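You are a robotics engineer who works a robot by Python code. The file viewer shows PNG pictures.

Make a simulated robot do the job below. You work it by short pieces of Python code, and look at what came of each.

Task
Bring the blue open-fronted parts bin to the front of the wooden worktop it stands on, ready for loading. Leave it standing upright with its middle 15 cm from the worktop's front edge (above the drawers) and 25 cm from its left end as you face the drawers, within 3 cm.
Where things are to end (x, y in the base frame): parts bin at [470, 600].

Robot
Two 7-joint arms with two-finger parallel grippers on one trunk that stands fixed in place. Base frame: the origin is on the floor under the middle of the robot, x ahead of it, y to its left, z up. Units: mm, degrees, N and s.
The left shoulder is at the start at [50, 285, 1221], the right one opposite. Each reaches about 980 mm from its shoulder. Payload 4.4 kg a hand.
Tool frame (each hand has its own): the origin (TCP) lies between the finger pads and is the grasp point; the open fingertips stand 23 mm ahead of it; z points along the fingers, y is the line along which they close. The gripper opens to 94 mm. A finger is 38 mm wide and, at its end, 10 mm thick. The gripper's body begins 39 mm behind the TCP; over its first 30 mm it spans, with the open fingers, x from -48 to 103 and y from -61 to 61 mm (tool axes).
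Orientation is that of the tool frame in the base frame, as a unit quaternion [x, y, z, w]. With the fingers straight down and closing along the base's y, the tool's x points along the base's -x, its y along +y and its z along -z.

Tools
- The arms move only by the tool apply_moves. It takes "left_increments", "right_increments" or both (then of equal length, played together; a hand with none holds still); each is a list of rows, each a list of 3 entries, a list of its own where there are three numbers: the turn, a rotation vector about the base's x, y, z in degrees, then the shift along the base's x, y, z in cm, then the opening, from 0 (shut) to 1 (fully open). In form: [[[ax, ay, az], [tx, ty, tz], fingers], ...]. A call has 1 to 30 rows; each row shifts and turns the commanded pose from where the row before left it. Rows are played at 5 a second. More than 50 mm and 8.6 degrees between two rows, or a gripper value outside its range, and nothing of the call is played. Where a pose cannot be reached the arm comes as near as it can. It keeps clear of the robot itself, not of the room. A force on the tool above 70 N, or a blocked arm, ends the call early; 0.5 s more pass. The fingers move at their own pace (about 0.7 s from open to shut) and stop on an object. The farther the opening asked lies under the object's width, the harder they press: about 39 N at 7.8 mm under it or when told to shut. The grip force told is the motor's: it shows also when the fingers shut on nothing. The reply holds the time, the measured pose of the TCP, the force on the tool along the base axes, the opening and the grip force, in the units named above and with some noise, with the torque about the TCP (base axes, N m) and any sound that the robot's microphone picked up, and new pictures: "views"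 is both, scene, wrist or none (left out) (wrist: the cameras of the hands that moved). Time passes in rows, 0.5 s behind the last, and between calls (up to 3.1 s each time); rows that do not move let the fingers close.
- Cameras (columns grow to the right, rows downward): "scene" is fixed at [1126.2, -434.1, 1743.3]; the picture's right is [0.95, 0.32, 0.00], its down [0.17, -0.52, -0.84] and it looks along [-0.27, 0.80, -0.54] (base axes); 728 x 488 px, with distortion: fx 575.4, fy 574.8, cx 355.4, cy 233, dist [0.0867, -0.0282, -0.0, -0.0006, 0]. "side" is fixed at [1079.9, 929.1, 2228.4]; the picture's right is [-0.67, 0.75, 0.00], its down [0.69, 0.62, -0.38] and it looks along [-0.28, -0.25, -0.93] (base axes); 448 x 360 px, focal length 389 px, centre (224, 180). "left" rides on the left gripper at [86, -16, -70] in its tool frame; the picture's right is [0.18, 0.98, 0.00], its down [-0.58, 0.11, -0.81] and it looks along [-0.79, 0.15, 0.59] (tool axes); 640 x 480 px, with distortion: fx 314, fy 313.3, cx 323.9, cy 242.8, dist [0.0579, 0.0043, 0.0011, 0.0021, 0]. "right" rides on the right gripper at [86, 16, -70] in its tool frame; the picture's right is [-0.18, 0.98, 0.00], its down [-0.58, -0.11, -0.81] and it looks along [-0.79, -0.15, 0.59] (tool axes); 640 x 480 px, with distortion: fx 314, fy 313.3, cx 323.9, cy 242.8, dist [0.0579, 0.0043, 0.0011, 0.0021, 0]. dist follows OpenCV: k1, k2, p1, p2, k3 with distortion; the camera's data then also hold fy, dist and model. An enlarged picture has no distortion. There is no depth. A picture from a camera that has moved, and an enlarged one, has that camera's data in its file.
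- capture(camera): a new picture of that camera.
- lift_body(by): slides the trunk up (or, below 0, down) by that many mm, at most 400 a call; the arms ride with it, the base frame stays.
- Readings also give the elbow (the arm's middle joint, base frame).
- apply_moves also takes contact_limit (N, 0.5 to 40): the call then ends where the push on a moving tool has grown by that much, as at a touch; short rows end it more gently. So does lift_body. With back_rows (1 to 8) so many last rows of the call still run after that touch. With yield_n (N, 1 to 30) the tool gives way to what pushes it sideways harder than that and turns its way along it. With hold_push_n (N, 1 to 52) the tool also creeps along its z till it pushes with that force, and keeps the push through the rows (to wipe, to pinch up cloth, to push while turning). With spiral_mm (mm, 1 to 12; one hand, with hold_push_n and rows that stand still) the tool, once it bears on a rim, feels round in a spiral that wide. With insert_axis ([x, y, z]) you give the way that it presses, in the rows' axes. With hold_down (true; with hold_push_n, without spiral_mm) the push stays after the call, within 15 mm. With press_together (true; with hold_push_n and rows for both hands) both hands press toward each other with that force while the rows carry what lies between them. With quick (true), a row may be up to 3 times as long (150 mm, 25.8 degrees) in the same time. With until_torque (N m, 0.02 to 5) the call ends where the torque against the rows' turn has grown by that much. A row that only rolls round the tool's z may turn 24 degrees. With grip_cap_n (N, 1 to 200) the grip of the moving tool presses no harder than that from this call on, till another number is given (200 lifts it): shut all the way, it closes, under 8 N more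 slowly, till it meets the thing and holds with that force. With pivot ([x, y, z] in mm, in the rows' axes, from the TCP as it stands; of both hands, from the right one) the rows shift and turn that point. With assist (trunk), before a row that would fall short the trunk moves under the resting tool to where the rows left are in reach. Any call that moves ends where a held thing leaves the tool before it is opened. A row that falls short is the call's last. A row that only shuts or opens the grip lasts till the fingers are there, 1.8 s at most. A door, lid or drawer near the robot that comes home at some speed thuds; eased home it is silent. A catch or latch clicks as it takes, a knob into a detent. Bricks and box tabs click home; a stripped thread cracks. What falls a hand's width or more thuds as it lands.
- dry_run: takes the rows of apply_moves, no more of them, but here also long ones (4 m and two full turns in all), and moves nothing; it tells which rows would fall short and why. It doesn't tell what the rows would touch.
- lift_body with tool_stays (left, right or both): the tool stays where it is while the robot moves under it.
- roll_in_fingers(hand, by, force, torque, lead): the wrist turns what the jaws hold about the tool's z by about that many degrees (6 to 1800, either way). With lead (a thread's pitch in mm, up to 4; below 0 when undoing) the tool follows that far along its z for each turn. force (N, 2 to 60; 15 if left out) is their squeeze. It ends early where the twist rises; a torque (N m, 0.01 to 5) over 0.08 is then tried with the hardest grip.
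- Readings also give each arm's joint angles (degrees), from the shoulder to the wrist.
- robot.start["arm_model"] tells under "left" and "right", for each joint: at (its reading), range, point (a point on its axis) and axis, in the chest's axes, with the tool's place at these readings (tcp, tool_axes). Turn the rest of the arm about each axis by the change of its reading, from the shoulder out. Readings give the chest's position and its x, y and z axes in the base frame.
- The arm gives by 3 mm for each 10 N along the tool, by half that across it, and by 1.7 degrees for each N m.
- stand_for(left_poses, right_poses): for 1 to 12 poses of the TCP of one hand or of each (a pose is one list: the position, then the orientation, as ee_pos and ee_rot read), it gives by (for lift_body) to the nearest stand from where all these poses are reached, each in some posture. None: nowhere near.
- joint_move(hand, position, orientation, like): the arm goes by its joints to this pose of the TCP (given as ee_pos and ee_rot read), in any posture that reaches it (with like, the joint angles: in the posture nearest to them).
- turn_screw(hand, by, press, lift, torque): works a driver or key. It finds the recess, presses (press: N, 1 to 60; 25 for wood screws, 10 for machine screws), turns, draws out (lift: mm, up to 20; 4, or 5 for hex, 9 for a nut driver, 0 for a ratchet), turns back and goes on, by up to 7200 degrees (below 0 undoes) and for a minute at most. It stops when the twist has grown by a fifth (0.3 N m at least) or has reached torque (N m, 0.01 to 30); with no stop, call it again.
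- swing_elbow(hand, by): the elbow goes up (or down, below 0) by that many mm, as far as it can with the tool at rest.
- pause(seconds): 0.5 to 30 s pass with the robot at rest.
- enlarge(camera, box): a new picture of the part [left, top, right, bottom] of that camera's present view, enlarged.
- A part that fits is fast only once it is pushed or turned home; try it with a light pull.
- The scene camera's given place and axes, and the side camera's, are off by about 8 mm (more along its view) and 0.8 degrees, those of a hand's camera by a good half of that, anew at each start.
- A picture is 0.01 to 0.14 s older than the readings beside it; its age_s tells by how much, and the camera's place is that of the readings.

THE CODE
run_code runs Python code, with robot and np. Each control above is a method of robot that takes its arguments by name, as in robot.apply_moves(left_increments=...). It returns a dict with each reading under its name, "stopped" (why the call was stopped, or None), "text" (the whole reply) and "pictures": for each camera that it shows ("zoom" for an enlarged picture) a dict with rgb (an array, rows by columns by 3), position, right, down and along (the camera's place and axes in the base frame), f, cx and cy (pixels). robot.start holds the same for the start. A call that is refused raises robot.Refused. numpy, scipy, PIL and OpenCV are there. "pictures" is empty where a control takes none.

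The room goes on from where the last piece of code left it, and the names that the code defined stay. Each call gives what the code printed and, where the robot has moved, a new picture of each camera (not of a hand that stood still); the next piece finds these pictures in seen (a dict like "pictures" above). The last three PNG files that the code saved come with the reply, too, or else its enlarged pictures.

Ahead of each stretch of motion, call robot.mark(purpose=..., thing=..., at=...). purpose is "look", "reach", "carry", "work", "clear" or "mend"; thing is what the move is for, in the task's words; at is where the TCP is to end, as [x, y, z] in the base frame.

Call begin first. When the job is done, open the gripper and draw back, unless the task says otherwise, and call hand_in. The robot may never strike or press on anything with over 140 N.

Request:
begin()

```text
The code runs in /workdir/runs/start0.
clock: 0.0
left_ee_pos: [346.8, 513.1, 1239.1]
left_ee_rot: [0.0, 1.0, 0.0, 0.0]
left_ft_force: [-0.4, 0.7, 0.1]
left_moment: [-0.03, 0.0, -0.01]
left_width: 93.8
left_gripper_force: 0.0
left_joint angles: [29.6, 116.7, -15.0, 124.7, 118.5, -90.3, 24.4]
left_elbow: [-25.3, 664.3, 1389.7]
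right_ee_pos: [506.8, 65.1, 1233.3]
right_ee_rot: [0.0, 1.0, 0.0, 0.0]
right_ft_force: [-0.5, -0.2, 0.1]
right_moment: [-0.02, 0.02, 0.0]
right_width: 94.2
right_gripper_force: 0.1
right_joint angles: [95.3, 6.4, -71.8, 91.5, -83.9, 108.6, -93.0]
right_elbow: [467.5, -310.1, 1268.7]
trunk travel left (down, up): [-300.0, 263.0]
chest position: [-0.1, 0.6, 1220.2]
chest axes: [[1.0, 0.0, 0.0], [0.0, 1.0, 0.0], [0.0, 0.0, 1.0]]
at 0 s; pictures: scene, right, left, side
```

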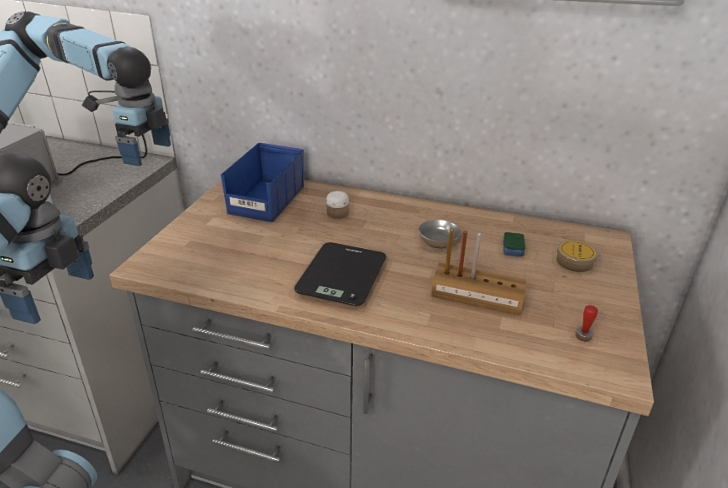

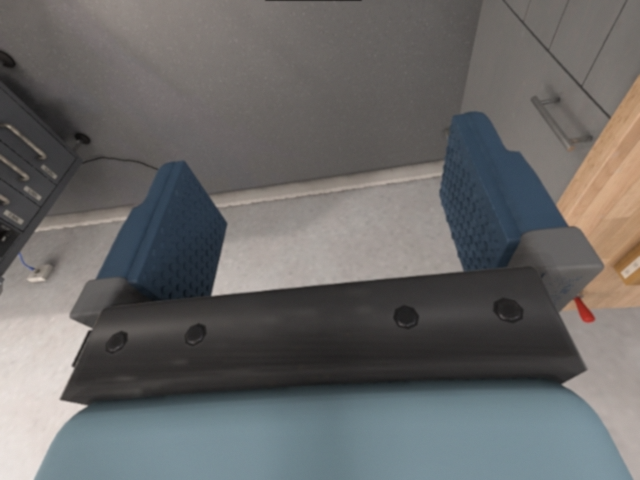

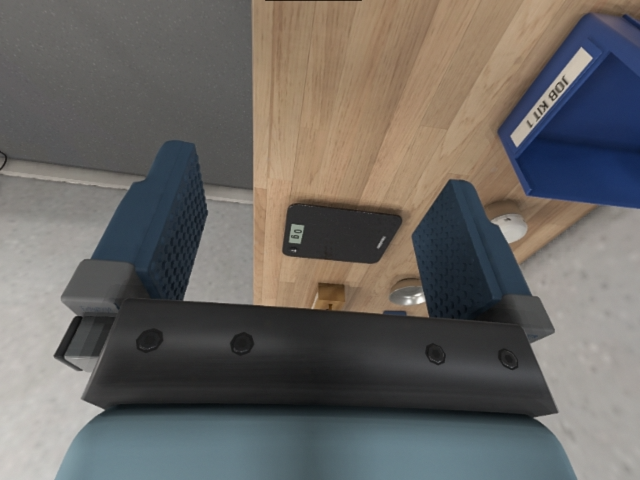

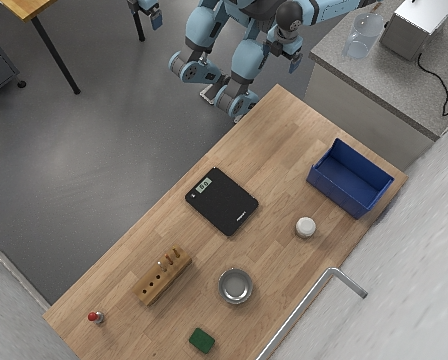

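```python
from PIL import Image
print(robot.start.keys())
for k,v in robot.start['pictures'].items():
    print(k,{a:b for a,b in v.items() if a!='rgb'})
print(robot.start['arm_model'])
z1=robot.enlarge(camera='scene',box=[200,125,360,235])
z2=robot.enlarge(camera='side',box=[290,120,420,235])
for z in (z1,z2):
    print({a:b for a,b in z['pictures']['zoom'].items() if a!='rgb'}, z['pictures']['zoom']['rgb'].shape)
```

```text
dict_keys(['stopped', 'text', 'clock', 'left_ee_pos', 'left_ee_rot', 'left_ft_force', 'left_moment', 'left_width', 'left_gripper_force', 'left_joint angles', 'left_elbow', 'right_ee_pos', 'right_ee_rot', 'right_ft_force', 'right_moment', 'right_width', 'right_gripper_force', 'right_joint angles', 'right_elbow', 'trunk travel left (down, up)', 'chest position', 'chest axes', 'pictures', 'arm_model'])
scene {'position': array([1126.2, -434.1, 1743.3]), 'right': array([0.9488, 0.3158, 0.    ]), 'down': array([ 0.1716, -0.5156, -0.8395]), 'along': array([-0.2651,  0.7965, -0.5434]), 'f': 575.4, 'cx': 355.4, 'cy': 233.0, 'fy': 574.8, 'dist': array([ 0.0867, -0.0282, -0.    , -0.0006,  0.    ]), 'model': 'radial', 'age_s': 0.064}
right {'position': array([ 420.9,   80.4, 1303.3]), 'right': array([1.859e-01, 9.826e-01, 5.000e-04]), 'down': array([ 0.5819, -0.1105,  0.8057]), 'along': array([ 0.7917, -0.1495, -0.5923]), 'f': 314.0, 'cx': 323.9, 'cy': 242.8, 'fy': 313.3, 'dist': array([0.0579, 0.0043, 0.0011, 0.0021, 0.    ]), 'model': 'radial', 'age_s': 0.018}
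left {'position': array([ 261.5,  497.5, 1308.7]), 'right': array([-1.837e-01,  9.829e-01, -3.000e-04]), 'down': array([0.5819, 0.109 , 0.8059]), 'along': array([ 0.7922,  0.1479, -0.5921]), 'f': 314.0, 'cx': 323.9, 'cy': 242.8, 'fy': 313.3, 'dist': array([0.0579, 0.0043, 0.0011, 0.0021, 0.    ]), 'model': 'radial', 'age_s': 0.025}
side {'position': array([1079.9,  929.1, 2228.4]), 'right': array([-0.6652,  0.7467,  0.    ]), 'down': array([ 0.6907,  0.6153, -0.3799]), 'along': array([-0.2836, -0.2527, -0.925 ]), 'f': 388.8, 'cx': 224.0, 'cy': 180.0, 'age_s': 0.089}
{'left': {'at': [29.59, 116.65, -15.01, 124.69, 118.53, -90.27, 24.4], 'range': [[-66.0, 170.0], [-23.0, 147.0], [-147.0, 147.0], [2.0, 144.0], [-164.0, 164.0], [-115.0, 115.0], [-172.0, 172.0]], 'point': [[50.0, 209.4, 0.0], [50.0, 285.0, 0.0], [22.1, 397.6, 49.1], [-23.9, 662.7, 169.3], [99.8, 625.8, 179.5], [347.5, 513.5, 180.8], [347.5, 513.5, 125.8]], 'axis': [[0.0, -1.0, 0.0], [0.8696, 0.0, 0.4938], [0.2215, -0.8938, -0.39], [0.2011, 0.4332, -0.8785], [-0.9106, 0.4132, -0.0047], [-0.4132, -0.9107, 0.0], [0.0, 0.0, 1.0]], 'slides': [False, False, False, False, False, False, False], 'tcp': [347.5, 513.5, 18.8], 'tool_axes': [[-1.0, 0.0001, 0.0], [0.0001, 1.0, 0.0], [0.0, 0.0, -1.0]]}, 'right': {'at': [95.3, 6.38, -71.76, 91.5, -83.93, 108.6, -93.04], 'range': [[-66.0, 170.0], [-23.0, 147.0], [-147.0, 147.0], [2.0, 144.0], [-164.0, 164.0], [-115.0, 115.0], [-172.0, 172.0]], 'point': [[50.0, -209.4, 0.0], [50.0, -285.0, 0.0], [174.7, -299.0, 11.6], [467.1, -312.8, 45.0], [493.4, -193.4, 87.8], [507.1, 64.1, 174.5], [507.1, 64.1, 119.5]], 'axis': [[0.0, -1.0, 0.0], [0.0923, 0.0, -0.9957], [0.9896, -0.1111, 0.0918], [-0.1223, -0.311, 0.9425], [0.0503, 0.9465, 0.3189], [-0.9986, 0.053, 0.0], [0.0, -0.0001, -1.0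]], 'slides': [False, False, False, False, False, False, False], 'tcp': [507.1, 64.0, 12.5], 'tool_axes': [[-1.0, 0.0, 0.0], [0.0, 1.0, -0.0001], [0.0, -0.0001, -1.0]]}}
{'position': array([1126.2, -434.1, 1743.3]), 'right': array([0.9488, 0.3158, 0.    ]), 'down': array([ 0.1716, -0.5156, -0.8395]), 'along': array([-0.2651,  0.7965, -0.5434]), 'f': 2542.7, 'cx': 695.0, 'cy': 476.4, 'age_s': 0.064} (485, 728, 3)
{'position': array([1079.9,  929.1, 2228.4]), 'right': array([-0.6652,  0.7467,  0.    ]), 'down': array([ 0.6907,  0.6153, -0.3799]), 'along': array([-0.2836, -0.2527, -0.925 ]), 'f': 1217.0, 'cx': -186.1, 'cy': 187.8, 'age_s': 0.089} (360, 448, 3)
at 0 s; pictures: 002_zoom.png, 003_zoom.png
```

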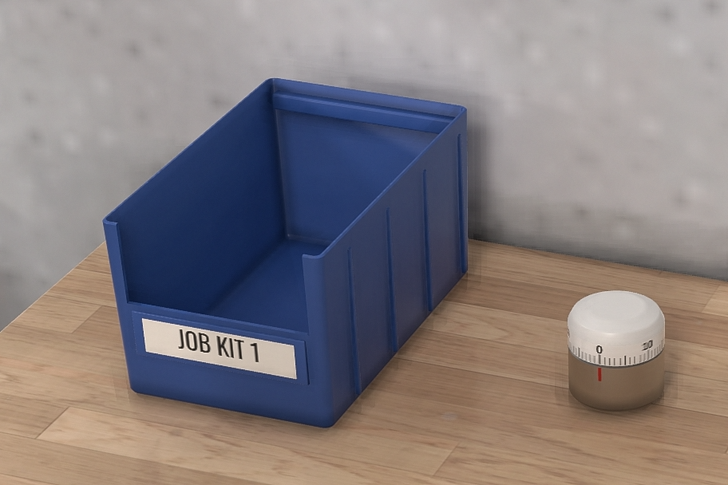

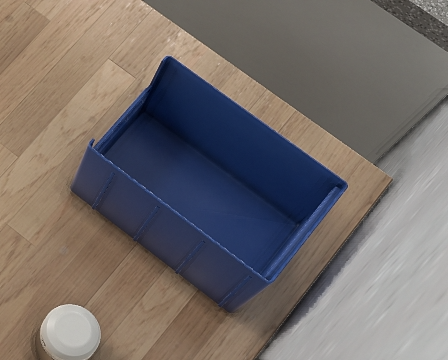

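```python
import cv2
def ray(c,u,v):
    f=c['f'];fy=c.get('fy',f)
    if 'dist' in c:
        K=np.array([[f,0,c['cx']],[0,fy,c['cy']],[0,0,1]])
        x,y=cv2.undistortPoints(np.array([[[u,v]]],float),K,np.array(c['dist']))[0,0]
    else: x,y=(u-c['cx'])/f,(v-c['cy'])/fy
    d=x*np.array(c['right'])+y*np.array(c['down'])+np.array(c['along'])
    return np.array(c['position'],float),d/np.linalg.norm(d)
def tri(*rs):
    A=np.zeros((3,3));b=np.zeros(3)
    for o,d in rs:
        M=np.eye(3)-np.outer(d,d);A+=M;b+=M@o
    p=np.linalg.solve(A,b)
    return p.round(1),[round(float(np.linalg.norm(np.cross(p-o,d))),1) for o,d in rs]
def onz(r,z):
    o,d=r;return (o+d*(z-o[2])/d[2]).round(1)
def proj(c,p):
    q=np.array(p,float)-c['position'];x=np.array([q@c['right'],q@c['down'],q@c['along']])
    f=c['f'];K=np.array([[f,0,c['cx']],[0,c.get('fy',f),c['cy']],[0,0,1]])
    return cv2.projectPoints(x[None],np.zeros(3),np.zeros(3),K,np.array(c.get('dist',np.zeros(5))))[0][0,0].round(1)
S=robot.start['pictures'];Z1=z1['pictures']['zoom'];Z2=z2['pictures']['zoom']
for n,a,b in [('FL',(104,221),(166,56)),('FR',(322,257),(89,144)),('BR',(467,107),(269,283)),('BL',(272,78),(347,185)),('FRb',(332,427),(71,189)),('BRb',(467,272),(229,312))]:
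    print(n,tri(ray(Z1,*a),ray(Z2,*b)))
print('tableFL',tri(ray(S['scene'],111,275),ray(S['side'],277,84)))
print('tableFR',tri(ray(S['scene'],653,402),ray(S['side'],43,316)))
Image.fromarray(S['left']['rgb']).resize((1280,960),Image.LANCZOS).save('l.png')
z3=robot.enlarge(camera='scene',box=[90,160,330,320])
z4=robot.enlarge(camera='side',box=[200,60,420,240])
z5=robot.enlarge(camera='left',box=[440,0,640,240])
Z3,Z4,Z5=[z['pictures']['zoom'] for z in (z3,z4,z5)]
for i,z in enumerate((Z3,Z4,Z5)): Image.fromarray(z['rgb']).save(f'z{i+3}.png')
```

```text
FL (array([ 330. ,  788.6, 1020. ]), [2.8, 2.8])
FR (array([ 476.4,  789.5, 1019.7]), [4.6, 4.6])
BR (array([ 474.8, 1024.4, 1015.1]), [2.6, 2.6])
BL (array([ 327.1, 1025.4, 1015.8]), [3.3, 3.3])
FRb (array([472.3, 793.7, 894.2]), [2.7, 2.7])
BRb (array([ 470.8, 1019.4,  889.5]), [2.0, 2.0])
tableFL (array([211.6, 445.8, 897.6]), [3.4, 3.4])
tableFR (array([1414.7,  443.3,  892.5]), [3.1, 3.1])
at 0 s; pictures: z3.png, z4.png, z5.png
```

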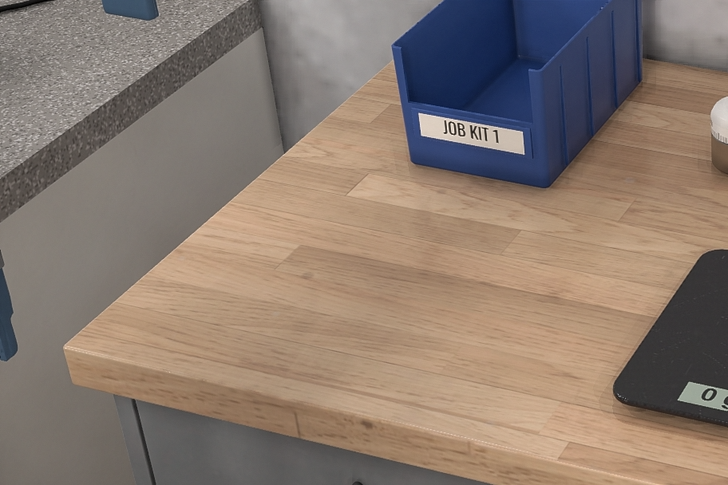

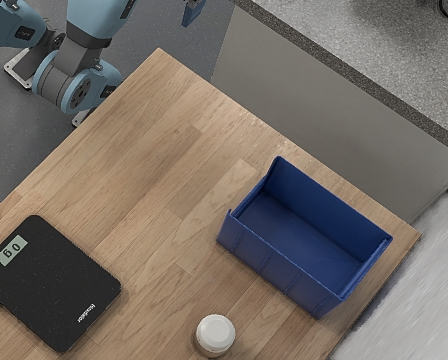

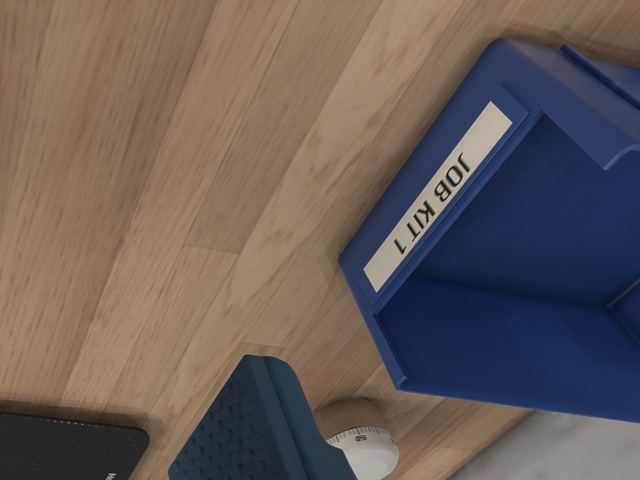

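```python
from scipy.spatial.transform import Rotation as R
for n,a,b,c in [('FRtop',(322,257),(89,144),(397,389)),('FRb',(332,427),(71,189),(338,262))]:
    print(n,tri(ray(Z1,*a),ray(Z2,*b),ray(Z5,*c)),tri(ray(Z1,*a),ray(Z5,*c)))
print('FLb',tri(ray(Z1,131,391),ray(Z5,497,38)))
print('label',tri(ray(Z1,143,319),ray(Z5,513,123)),tri(ray(Z1,295,346),ray(Z5,377,292)),tri(ray(Z1,146,351),ray(Z5,490,100)),tri(ray(Z1,297,379),ray(Z5,363,269)))
print('table FL',tri(ray(Z3,64,347),ray(Z4,159,47)), 'BL',onz(ray(Z4,421,234),895))
print('front edge by left cam',[onz(ray(S['left'],*p),897) for p in [(252,5),(253,150),(254,290)]])
print('scale',[onz(ray(S['scene'],*p),910) for p in [(294,291),(326,242),(387,253),(362,306)]])
print('timer',tri(ray(Z1,617,312),ray(Z2,71,333)))
def onx(r,x):
    o,d=r;return (o+d*(x-o[0])/d[0]).round(1)
print('ribs',[onx(ray(Z1,*p),475) for p in [(349,250),(389,208),(425,170),(459,135)]])
print('rail',tri(ray(S['scene'],683,2),ray(S['side'],256,359)))
def path(p0,pts,rot,g0,g1,n):
    from scipy.special import comb
    P=np.array([p0]+pts,float);k=len(P)-1
    t=np.linspace(0,1,n+1);s=0.5*(t*t*(3-2*t))+0.5*t
    B=sum(comb(k,i)*((1-s)**(k-i)*s**i)[:,None]*P[i] for i in range(k+1))
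    return [[(np.array(rot,float)*(s[i+1]-s[i])).tolist(),((B[i+1]-B[i])/10).tolist(),float(g0+(g1-g0)*s[i+1])] for i in range(n)]
p0=robot.start['left_ee_pos']
rows=path(p0,[[340,880,1200],[336,905,1085]],[0,0,90],1,0.55,16)
print(max(np.linalg.norm(r[1]) for r in rows),max(np.linalg.norm(r[0]) for r in rows))
print(robot.dry_run(left_increments=rows+[[[0,0,0],[0,0,-8.7],.55],[[0,0,0],[0,0,4],0],[[0,0,0],[6,-31,0],0],[[0,0,0],[0,0,-4],0]])['text'])
```

```text
FRtop (array([ 483.9,  786.2, 1029.6]), [8.3, 7.7, 7.0]) (array([ 487.8,  782.6, 1029.3]), [6.3, 6.3])
FRb (array([481.1, 789.9, 905.9]), [8.3, 7.4, 8.1]) (array([484.5, 784.6, 907.5]), [6.9, 6.9])
FLb (array([344.6, 783.5, 907.8]), [7.4, 7.4])
label (array([363. , 778.2, 966.7]), [6.8, 6.8]) (array([466.7, 778.9, 965.8]), [6.6, 6.6]) (array([362.5, 777.2, 943.5]), [6.4, 6.4]) (array([466.5, 778. , 942.6]), [6.7, 6.7])
table FL (array([207.9, 445.5, 896.9]), [3.5, 3.5]) BL [ 205.5 1069.3  895. ]
front edge by left cam [array([402.3, 444.9, 897. ]), array([590.2, 445.4, 897. ]), array([1065.7,  450.4,  897. ])]
scale [array([663.3, 509.4, 910. ]), array([660.7, 722.3, 910. ]), array([824.9, 724.2, 910. ]), array([828.1, 508. , 910. ])]
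timer (array([629. , 900.7, 947.3]), [0.3, 0.3])
ribs [array([475. , 837.2, 998. ]), array([475. , 898. , 998.1]), array([475. , 956. , 998.2]), array([ 475. , 1013.7,  997.8])]
rail (array([1208.7,  966.1, 1493.2]), [144.4, 144.4])
4.026170914016553 7.00927734375
every row is in reach
at 0 s; pictures: scene, side
```

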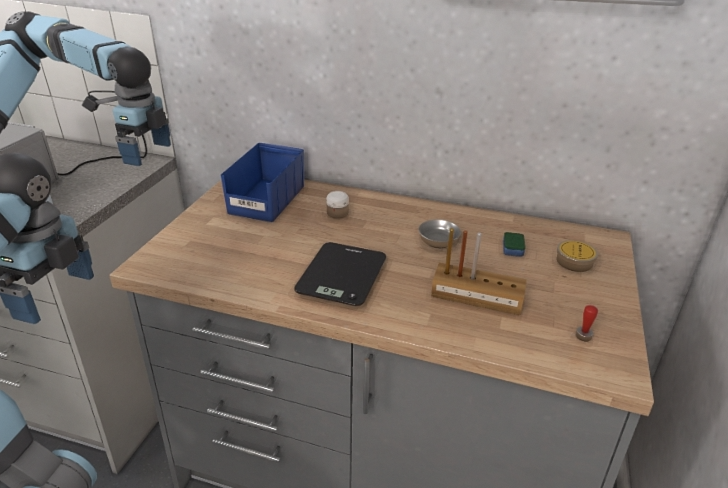

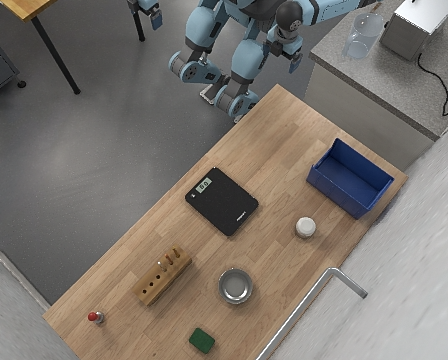

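```python
rows=path(robot.start['left_ee_pos'],[[342,880,1200],[340,908,1080]],[0,0,90],1,0.55,16)
robot.mark(purpose='reach',thing='blue parts bin',at=[340,908,1000])
r=robot.apply_moves(left_increments=rows,views='both')
print(r['text'])
```

```text
clock: 3.9
left_ee_pos: [341.0, 908.8, 1081.4]
left_ee_rot: [-0.707, 0.707, -0.002, -0.001]
left_ft_force: [0.3, -0.7, 0.2]
left_moment: [-0.03, -0.01, -0.03]
left_width: 51.7
left_gripper_force: 0.1
left_joint angles: [24.0, 107.5, -46.0, 71.6, 112.6, -76.2, 58.4]
left_elbow: [14.9, 691.3, 1328.3]
right_ee_pos: [506.7, 65.0, 1233.4]
right_ee_rot: [0.0, 1.0, 0.0, 0.0]
right_ft_force: [0.1, 0.0, -0.8]
right_moment: [-0.01, 0.05, 0.01]
right_width: 94.2
right_gripper_force: 0.1
right_joint angles: [95.2, 6.4, -71.8, 91.6, -84.0, 108.5, -93.0]
right_elbow: [467.5, -310.1, 1268.7]
left joints allow a turn about the tool's z of: [230.0, -130.0]
trunk travel left (down, up): [-300.0, 263.0]
chest position: [0.8, -0.0, 1220.7]
chest axes: [[1.0, 0.0, 0.0001], [0.0, 1.0, 0.0002], [-0.0001, -0.0002, 1.0]]
at 4 s; pictures: scene, left, side
```

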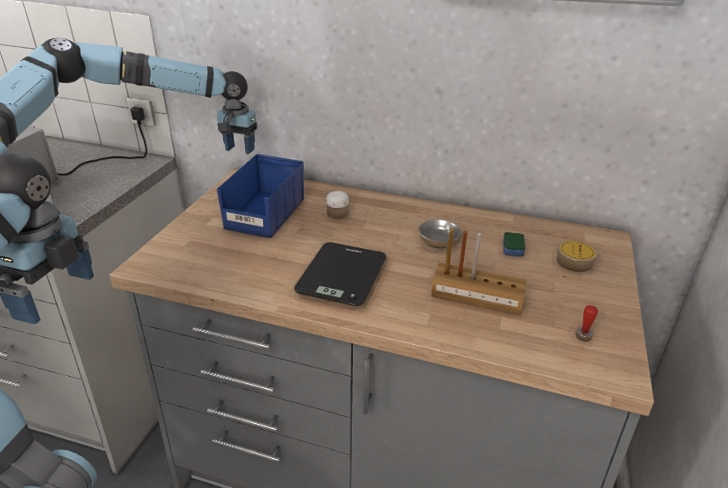

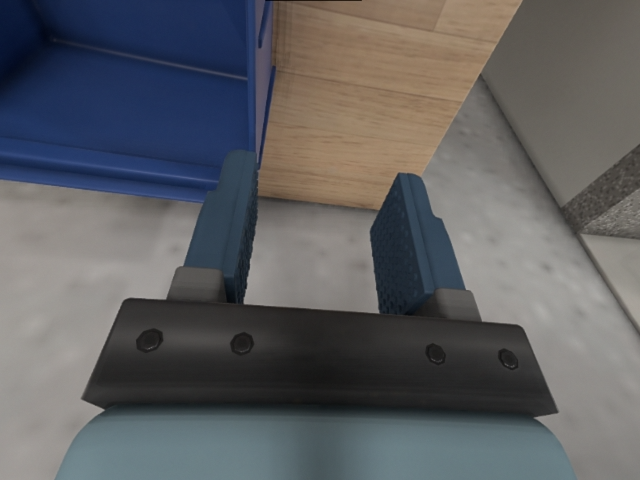

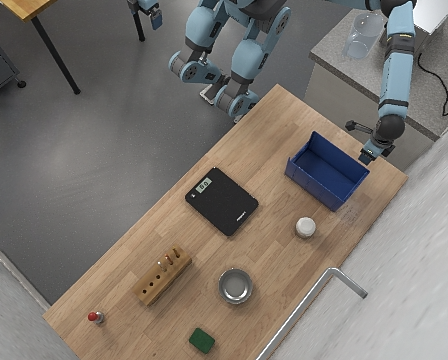

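```python
z1=robot.enlarge(camera='scene',box=[190,95,370,245])
z2=robot.enlarge(camera='side',box=[270,110,410,225])
c=robot.capture(camera='left')
Z1,Z2=[z['pictures']['zoom'] for z in (z1,z2)]
L=c['pictures']['left']
Image.fromarray(Z1['rgb']).save('a.png');Image.fromarray(Z2['rgb']).resize((Z2['rgb'].shape[1]*2,Z2['rgb'].shape[0]*2),Image.LANCZOS).save('b.png');Image.fromarray(L['rgb']).resize((1280,960),Image.LANCZOS).save('c.png')
print(Z1['rgb'].shape,Z2['rgb'].shape)
```

```text
(485, 728, 3) (360, 448, 3)
at 4 s; pictures: a.png, b.png, c.png
```

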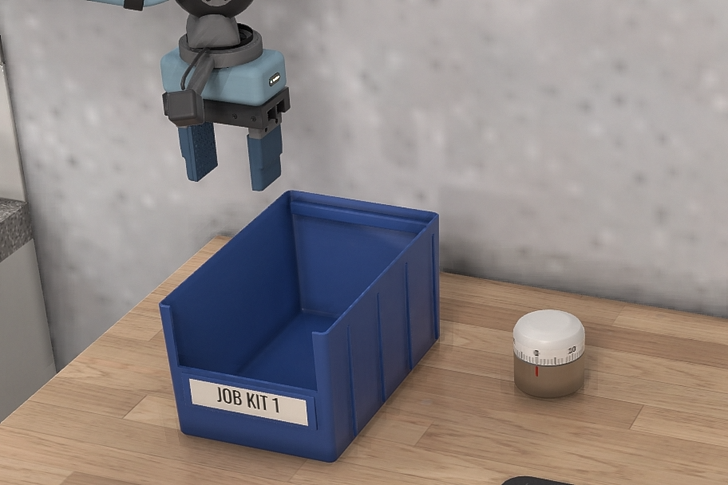

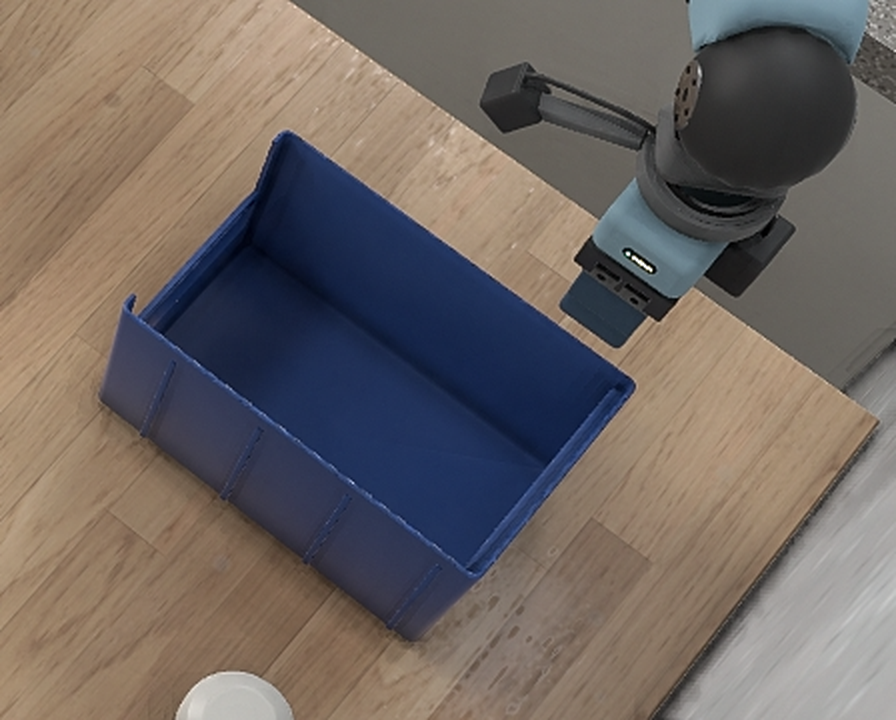

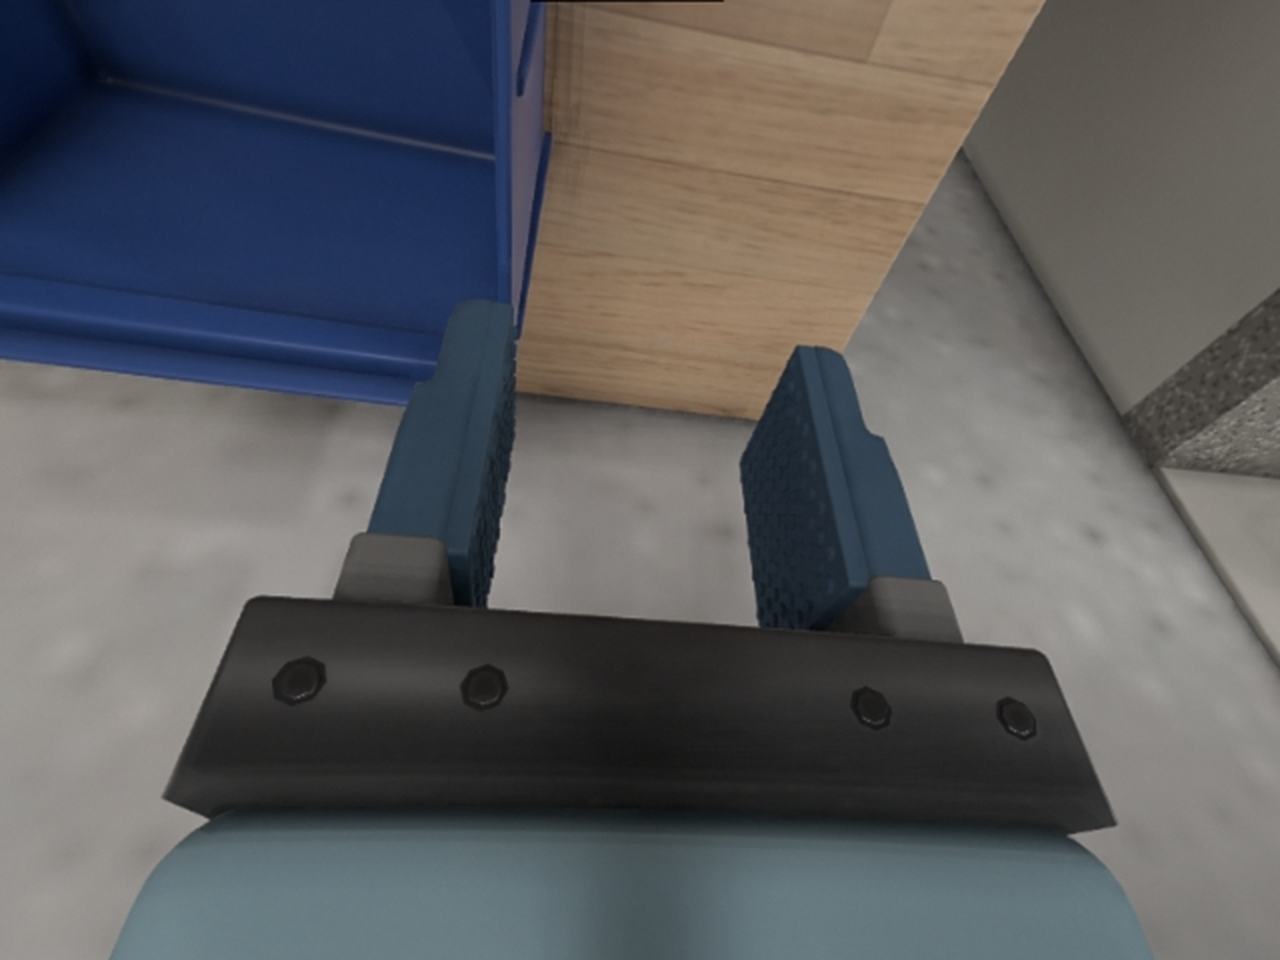

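```python
P={}
for n,a,b in [('FL',(160,304),(284,130)),('FR',(329,333),(124,306)),('BR',(439,213),(478,578)),('BL',(289,190),(636,385)),('FRb',(335,462),(99,399)),('BRb',(439,338),(413,641))]:
    P[n]=tri(ray(Z1,*a),ray(Z2,(b[0]+.5)/2-.5,(b[1]+.5)/2-.5));print(n,P[n])
def Lr(u,v): return ray(L,(u+.5)/2-.5,(v+.5)/2-.5)
for z in (1018,1023,1028):
    print(z,'left rim',[onz(Lr(*p),z) for p in [(503,5),(503,150),(505,290)]],'back rim',[onz(Lr(*p),z) for p in [(5,358),(200,381),(400,405)]])
print('table left edge',[onz(Lr(*p),900) for p in [(1042,3),(925,205),(845,345)]],'back',[onz(Lr(*p),900) for p in [(520,393),(750,420)]])
print('rib foot',onz(Lr(549,132),900),'rib top',onx(Lr(520,95),374))
# fingertips in the fixed cameras
print('tips', tri(ray(Z1,260,191),ray(Z2,560/2,307/2)), [proj(Z1,[341+s*31,908.8+t*19,1081.4-23]) for s in(-1,1) for t in (-1,1)],[proj(Z2,[341+36,908.8+t*19,1081.4-23])*2 for t in (-1,1)])
```

```text
FL (array([ 361.6,  712.1, 1021.8]), [3.3, 3.3])
FR (array([ 509.8,  712.8, 1021.6]), [4.7, 4.7])
BR (array([ 506.2,  948. , 1016.3]), [3.0, 3.0])
BL (array([ 358.5,  948.3, 1016.9]), [3.2, 3.2])
FRb (array([505.1, 716.1, 895.6]), [2.1, 2.1])
BRb (array([501.8, 943.9, 889.8]), [2.4, 2.4])
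1018 left rim [array([ 374. ,  867.6, 1018. ]), array([ 374.3,  891.4, 1018. ]), array([ 374.1,  925. , 1018. ])] back rim [array([ 502.4,  973.3, 1018. ]), array([ 457.6,  972.6, 1018. ]), array([ 404.8,  972. , 1018. ])]
1023 left rim [array([ 373.4,  865.9, 1023. ]), array([ 373.7,  888.8, 1023. ]), array([ 373.5,  921.2, 1023. ])] back rim [array([ 496.9,  967.6, 1023. ]), array([ 453.8,  966.9, 1023. ]), array([ 402.9,  966.4, 1023. ])]
1028 left rim [array([ 372.7,  864.3, 1028. ]), array([ 373. ,  886.3, 1028. ]), array([ 372.8,  917.3, 1028. ])] back rim [array([ 491.3,  961.9, 1028. ]), array([ 449.9,  961.2, 1028. ]), array([ 401.1,  960.8, 1028. ])]
table left edge [array([220.2, 877.9, 900. ]), array([219.9, 944. , 900. ]), array([ 219.7, 1018.5,  900. ])] back [array([ 381.8, 1083. ,  900. ]), array([ 249.4, 1080.9,  900. ])]
rib foot [373.2 942.3 900. ] rib top [374.  892.3 991.3]
tips (array([ 361.3,  892. , 1041.2]), [2.8, 2.8]) [array([201.5, 164.7]), array([222.2, 147.9]), array([265. , 174.1]), array([284.8, 156.9])] [array([547.6, 315.4]), array([607.8, 358.8])]
at 4 s; pictures: none, as the robot has not moved
```

```python
za=robot.enlarge(camera='scene',box=[205,110,295,170])['pictures']['zoom']
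zb=robot.enlarge(camera='side',box=[340,125,400,173])['pictures']['zoom']
def draw(c,pts,name,s=1):
    im=cv2.resize(c['rgb'],None,fx=s,fy=s,interpolation=cv2.INTER_CUBIC).copy()
    for p in pts:
        u,v=(proj(c,p)+.5)*s-.5;cv2.circle(im,(int(round(u)),int(round(v))),3,(255,0,0),-1)
    Image.fromarray(im).save(name)
T=np.array(r['left_ee_pos'])
tips=[T+[s*w,t*19,-23] for s in(-1,1) for t in (-1,1) for w in (25.9,35.9)]
draw(za,tips,'a.png');draw(zb,tips,'b.png',2);draw(L,tips,'c.png',2)
```

```text
at 4 s; pictures: a.png, b.png, c.png
```

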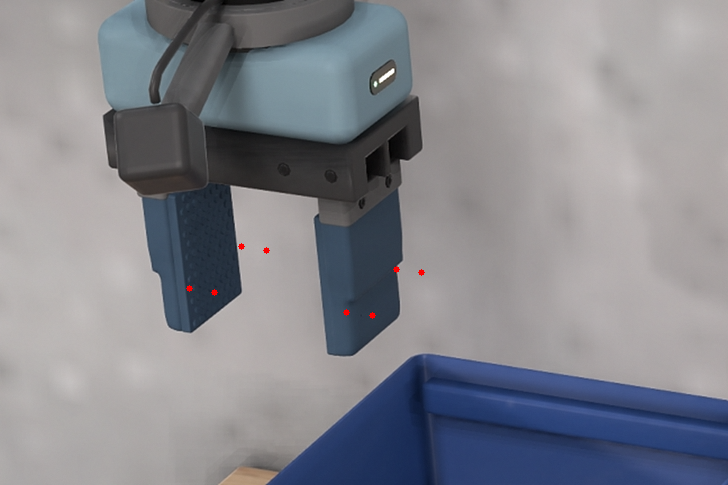

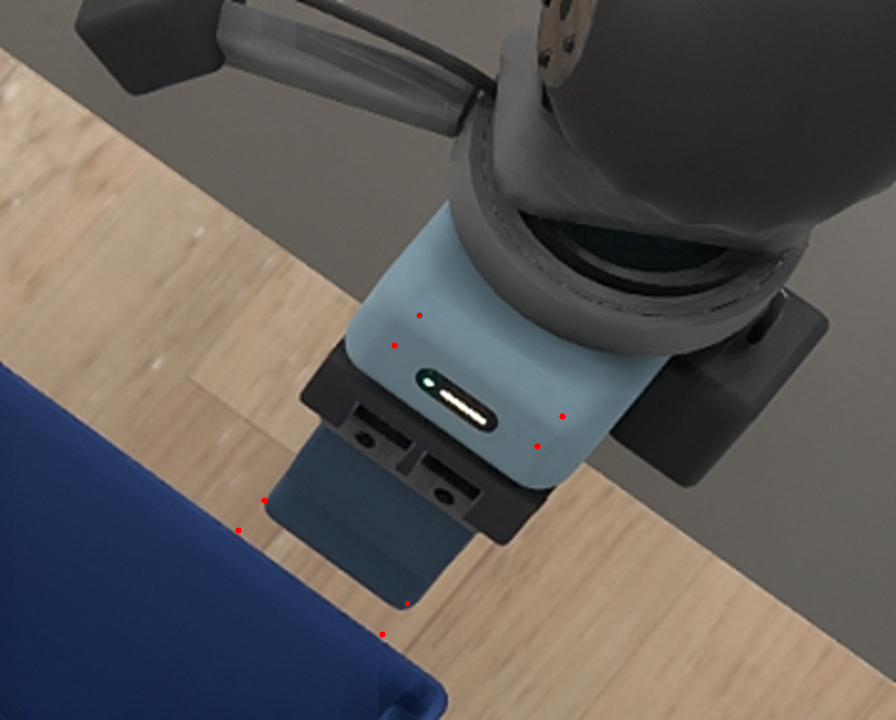

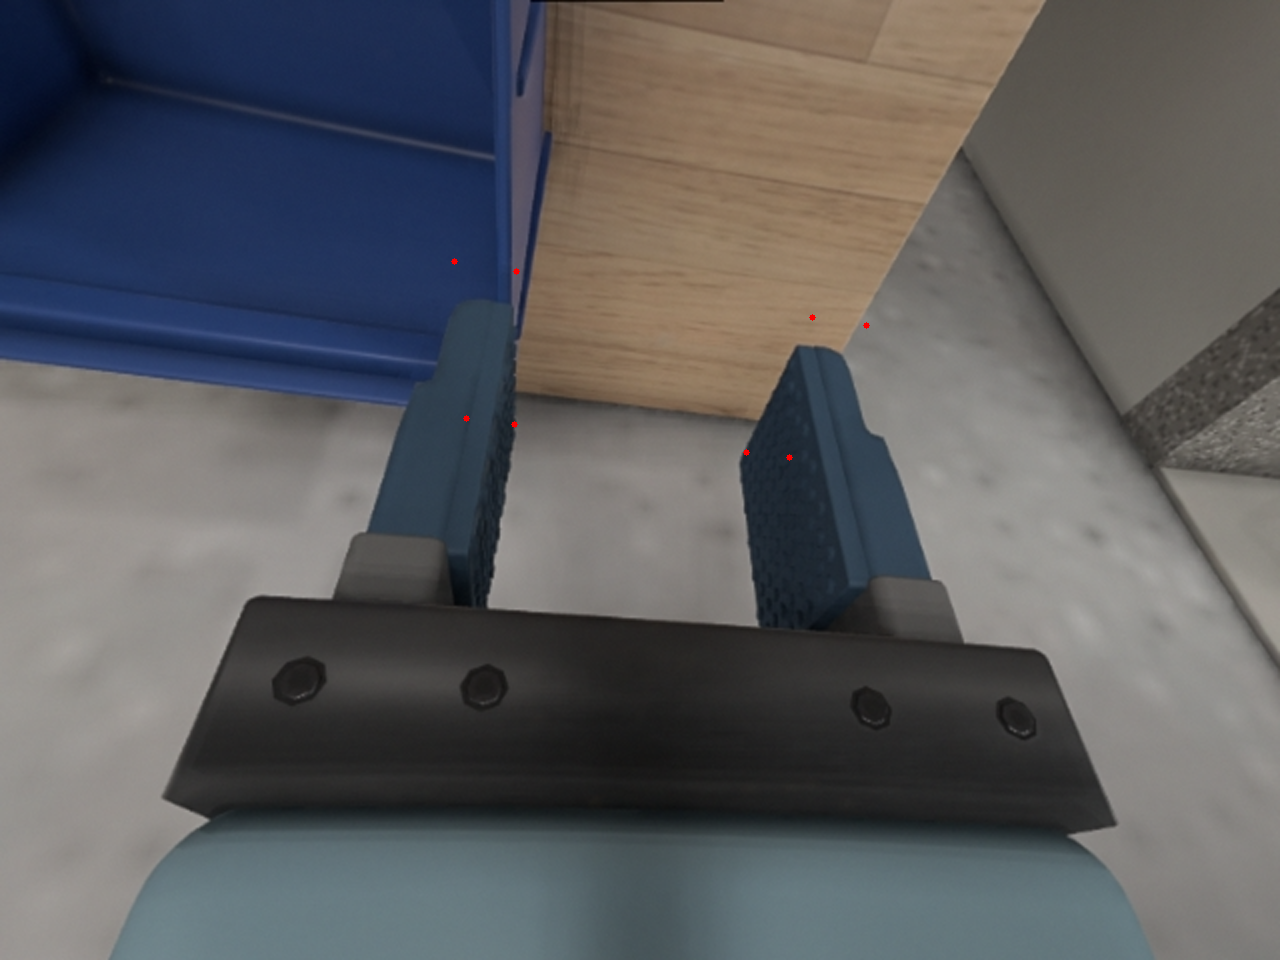

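```python
t=tri(ray(za,374,335),ray(zb,333/2,562/2));off=T+[35.9,0,-23]-t[0];print(t,off)
for n in P: print(n,P[n][0]+off)
print(np.array([207.9,445.5,896.9])+off)
for z in (1030,1035,1040):
    print(z,'left rim',[onz(Lr(*p),z) for p in [(503,5),(505,290)]],'back rim',[onz(Lr(*p),z) for p in [(5,358),(400,405)]])
for z in (905,910):print('table left edge',[onz(Lr(*p),z) for p in [(1042,3),(925,205),(845,345)]],'back',[onz(Lr(*p),z) for p in [(520,393),(750,420)]],'rib foot',onz(Lr(549,132),z))
```

```text
(array([ 362.4,  910.4, 1041.2]), [2.9, 2.9]) [14.5 -1.6 17.2]
FL [ 376.1  710.5 1039. ]
FR [ 524.3  711.2 1038.8]
BR [ 520.7  946.4 1033.5]
BL [ 373.   946.7 1034.1]
FRb [519.6 714.5 912.8]
BRb [516.3 942.3 907. ]
[222.4 443.9 914.1]
1030 left rim [array([ 372.4,  863.6, 1030. ]), array([ 372.5,  915.8, 1030. ])] back rim [array([ 489.1,  959.7, 1030. ]), array([ 400.4,  958.5, 1030. ])]
1035 left rim [array([ 371.8,  861.9, 1035. ]), array([ 371.9,  911.9, 1035. ])] back rim [array([ 483.5,  954. , 1035. ]), array([ 398.5,  952.9, 1035. ])]
1040 left rim [array([ 371.1,  860.3, 1040. ]), array([ 371.2,  908. , 1040. ])] back rim [array([ 478. ,  948.3, 1040. ]), array([ 396.7,  947.2, 1040. ])]
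table left edge [array([222.9, 876.8, 905. ]), array([222.7, 941.6, 905. ]), array([ 222.4, 1014.6,  905. ])] back [array([ 381.3, 1077.8,  905. ]), array([ 251.6, 1075.8,  905. ])] rib foot [372.9 939.9 905. ]
table left edge [array([225.7, 875.7, 910. ]), array([225.4, 939.2, 910. ]), array([ 225.2, 1010.7,  910. ])] back [array([ 380.8, 1072.6,  910. ]), array([ 253.7, 1070.6,  910. ])] rib foot [372.6 937.6 910. ]
at 4 s; pictures: none, as the robot has not moved
```

```python
rows=path([340,908,1080],[[373,832,1090],[373,832,1090],[373,832,1070],[373,832,1016]],[0,0,0],0.55,0.45,10)
print(np.array([340,908,1080])+np.cumsum([x[1] for x in rows],0)*10)
robot.mark(purpose='reach',thing='blue parts bin',at=[373,832,1016])
r=robot.apply_moves(left_increments=rows,views='both')
print(r['text'])
```

```text
[[ 347.67104136  890.33335929 1082.30368713]
 [ 355.93535143  871.30040277 1084.5511525 ]
 [ 362.9970163   855.03717458 1085.62149646]
 [ 367.99674891  843.52263887 1084.35119627]
 [ 370.9375      836.75       1079.75      ]
 [ 372.34042328  833.51902518 1071.27216036]
 [ 372.85378472  832.33673822 1059.09293761]
 [ 372.98238477  832.04056841 1044.31331007]
 [ 372.99944635  832.00127507 1029.00302896]
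 [ 373.          832.         1016.        ]]
clock: 6.6
left_ee_pos: [373.4, 832.0, 1016.4]
left_ee_rot: [-0.706, 0.708, 0.001, 0.0]
left_ft_force: [0.4, -0.2, -0.2]
left_moment: [-0.01, 0.02, 0.04]
left_width: 42.3
left_gripper_force: 0.1
left_joint angles: [22.3, 105.7, -47.2, 84.0, 108.0, -68.5, 71.2]
left_elbow: [26.7, 692.7, 1320.8]
right_ee_pos: [506.7, 65.0, 1233.3]
right_ee_rot: [0.0, 1.0, 0.0, 0.0]
right_ft_force: [-0.9, 0.3, -0.5]
right_moment: [0.03, 0.04, 0.03]
right_width: 94.2
right_gripper_force: 0.0
right_joint angles: [95.2, 6.4, -71.8, 91.6, -84.0, 108.5, -93.0]
right_elbow: [467.5, -310.1, 1268.7]
left joints allow a turn about the tool's z of: [240.0, -130.0]
trunk travel left (down, up): [-300.0, 263.0]
chest position: [0.9, 0.1, 1220.7]
chest axes: [[1.0, 0.0, 0.0], [0.0, 1.0, 0.0001], [0.0, -0.0001, 1.0]]
at 7 s; pictures: scene, left, side
```

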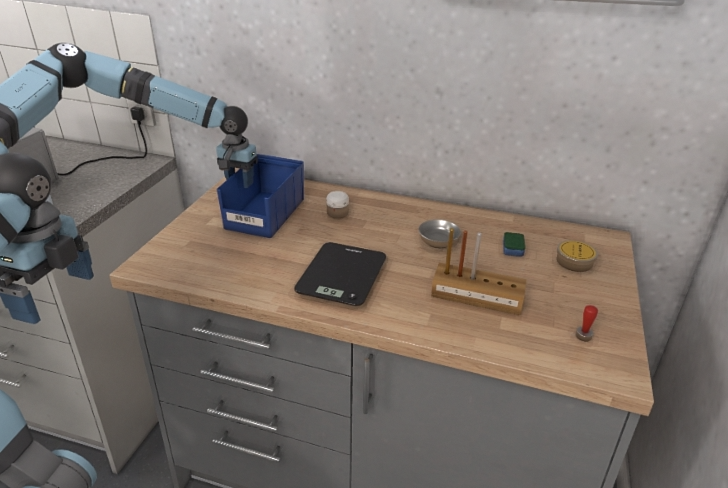

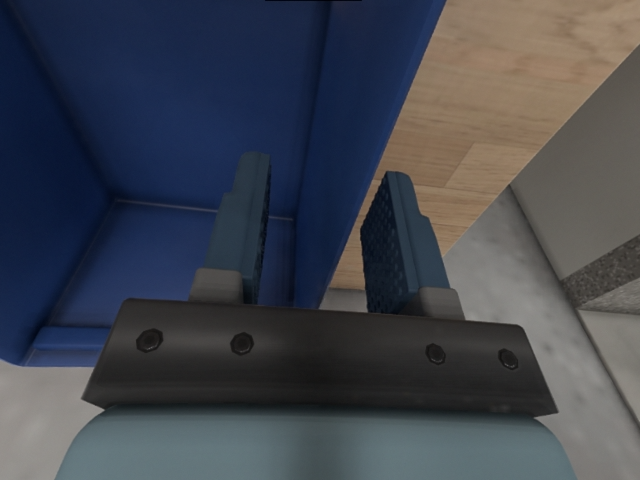

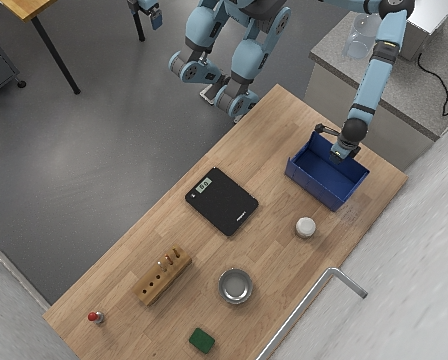

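```python
robot.mark(purpose='reach',thing='blue parts bin',at=[373,832,1016])
r=robot.apply_moves(left_increments=[[[0,0,0],[0,0,0],0]],views='both')
print(r['text'])
z=robot.enlarge(camera='scene',box=[190,125,340,245])
```

```text
clock: 7.4
left_ee_pos: [373.6, 832.0, 1017.8]
left_ee_rot: [-0.707, 0.708, -0.005, 0.007]
left_ft_force: [0.2, -0.3, 1.7]
left_mean force: [0.26, 0.05, 0.95]
left_moment: [0.04, -0.49, 0.06]
left_width: 2.8
left_gripper_force: 39.2
left_joint angles: [22.7, 106.0, -47.8, 84.2, 108.5, -67.4, 71.0]
left_elbow: [20.1, 692.4, 1320.8]
right_ee_pos: [506.5, 65.0, 1233.4]
right_ee_rot: [0.0, 1.0, 0.0, 0.0]
right_ft_force: [0.1, 0.1, -0.5]
right_mean force: [0.22, -0.06, 0.2]
right_moment: [0.05, 0.03, -0.03]
right_width: 94.2
right_gripper_force: 0.1
right_joint angles: [95.2, 6.4, -71.8, 91.6, -84.0, 108.5, -93.0]
right_elbow: [467.5, -310.1, 1268.7]
left joints allow a turn about the tool's z of: [240.0, -130.0]
trunk travel left (down, up): [-300.0, 263.0]
chest position: [0.7, -0.0, 1220.7]
chest axes: [[1.0, 0.0, 0.0002], [0.0, 1.0, 0.0002], [-0.0002, -0.0002, 1.0]]
at 7 s; pictures: scene, left, side, 019_zoom.png
```

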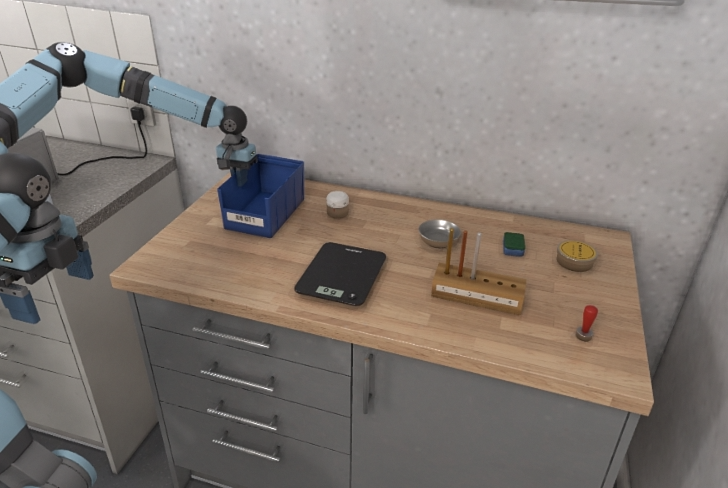

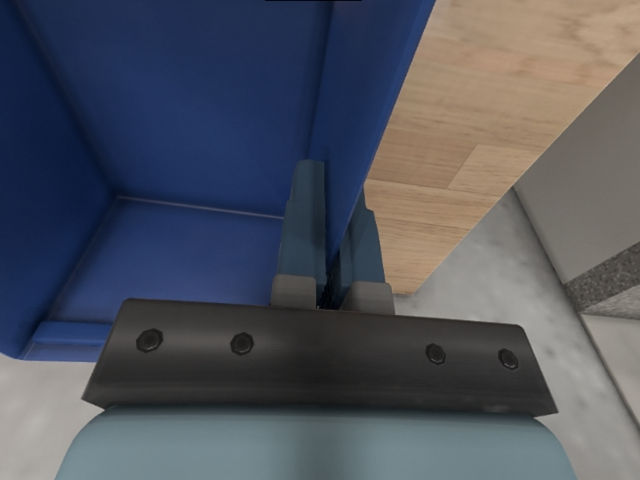

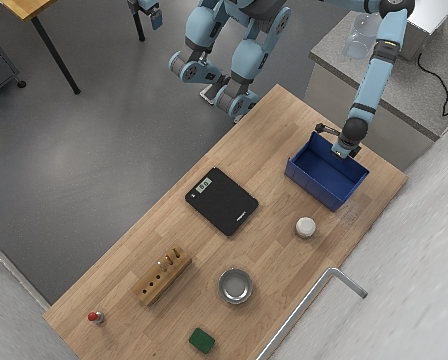

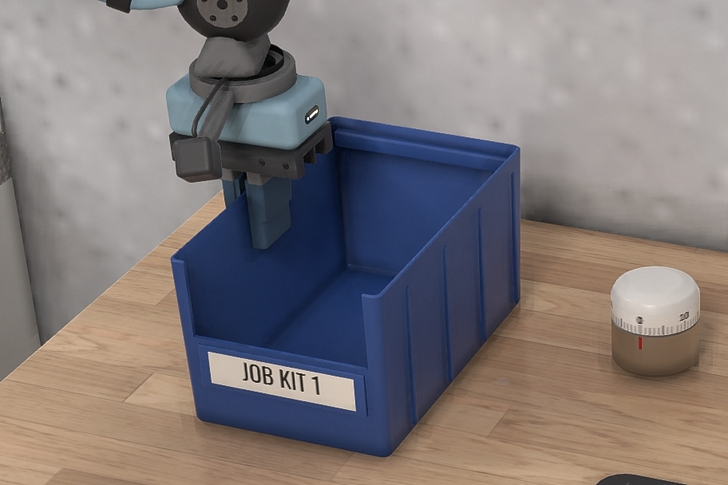

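```python
rows=path([373,832,1016],[[373,832,1075],[373,832,1075],[385,715,1060],[397,599,1065],[397,599,1065],[397,599,1030]],[0,0,0],0,0,16)
print((np.array([373,832,1016])+np.cumsum([x[1] for x in rows],0)*10).round())
robot.mark(purpose='carry',thing='blue parts bin',at=[397,599,1016])
r=robot.apply_moves(left_increments=rows,views='both')
print(r['text'])
Z1=robot.enlarge(camera='scene',box=[150,150,360,310])['pictures']['zoom']
Z2=robot.enlarge(camera='side',box=[210,70,350,190])['pictures']['zoom']
```

```text
[[ 373.  832. 1028.]
 [ 373.  831. 1040.]
 [ 374.  827. 1051.]
 [ 374.  818. 1058.]
 [ 376.  802. 1063.]
 [ 378.  779. 1066.]
 [ 382.  749. 1066.]
 [ 385.  715. 1065.]
 [ 388.  682. 1064.]
 [ 392.  652. 1062.]
 [ 394.  629. 1060.]
 [ 396.  613. 1056.]
 [ 396.  604. 1051.]
 [ 397.  600. 1044.]
 [ 397.  599. 1037.]
 [ 397.  599. 1030.]]
clock: 11.1
left_ee_pos: [398.0, 600.4, 1030.5]
left_ee_rot: [-0.706, 0.708, -0.001, 0.0]
left_ft_force: [0.5, -0.3, -3.6]
left_moment: [-0.03, 0.22, -0.03]
left_width: 2.9
left_gripper_force: 38.4
left_joint angles: [16.7, 107.4, -33.3, 115.9, 98.8, -68.7, 106.7]
left_elbow: [32.6, 688.7, 1334.1]
right_ee_pos: [506.9, 65.4, 1233.2]
right_ee_rot: [0.0, 1.0, 0.0, 0.0]
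right_ft_force: [-0.4, -0.5, 0.1]
right_moment: [-0.01, -0.05, -0.01]
right_width: 94.2
right_gripper_force: 0.1
right_joint angles: [95.4, 6.3, -71.7, 91.4, -83.8, 108.7, -93.1]
right_elbow: [467.5, -314.7, 1265.2]
left joints allow a turn about the tool's z of: [280.0, -100.0]
trunk travel left (down, up): [-300.0, 263.0]
chest position: [0.9, -0.5, 1219.3]
chest axes: [[1.0, 0.0, -0.0002], [0.0, 1.0, -0.0003], [0.0002, 0.0003, 1.0]]
at 11 s; pictures: scene, left, side, 022_zoom.png, 023_zoom.png
```

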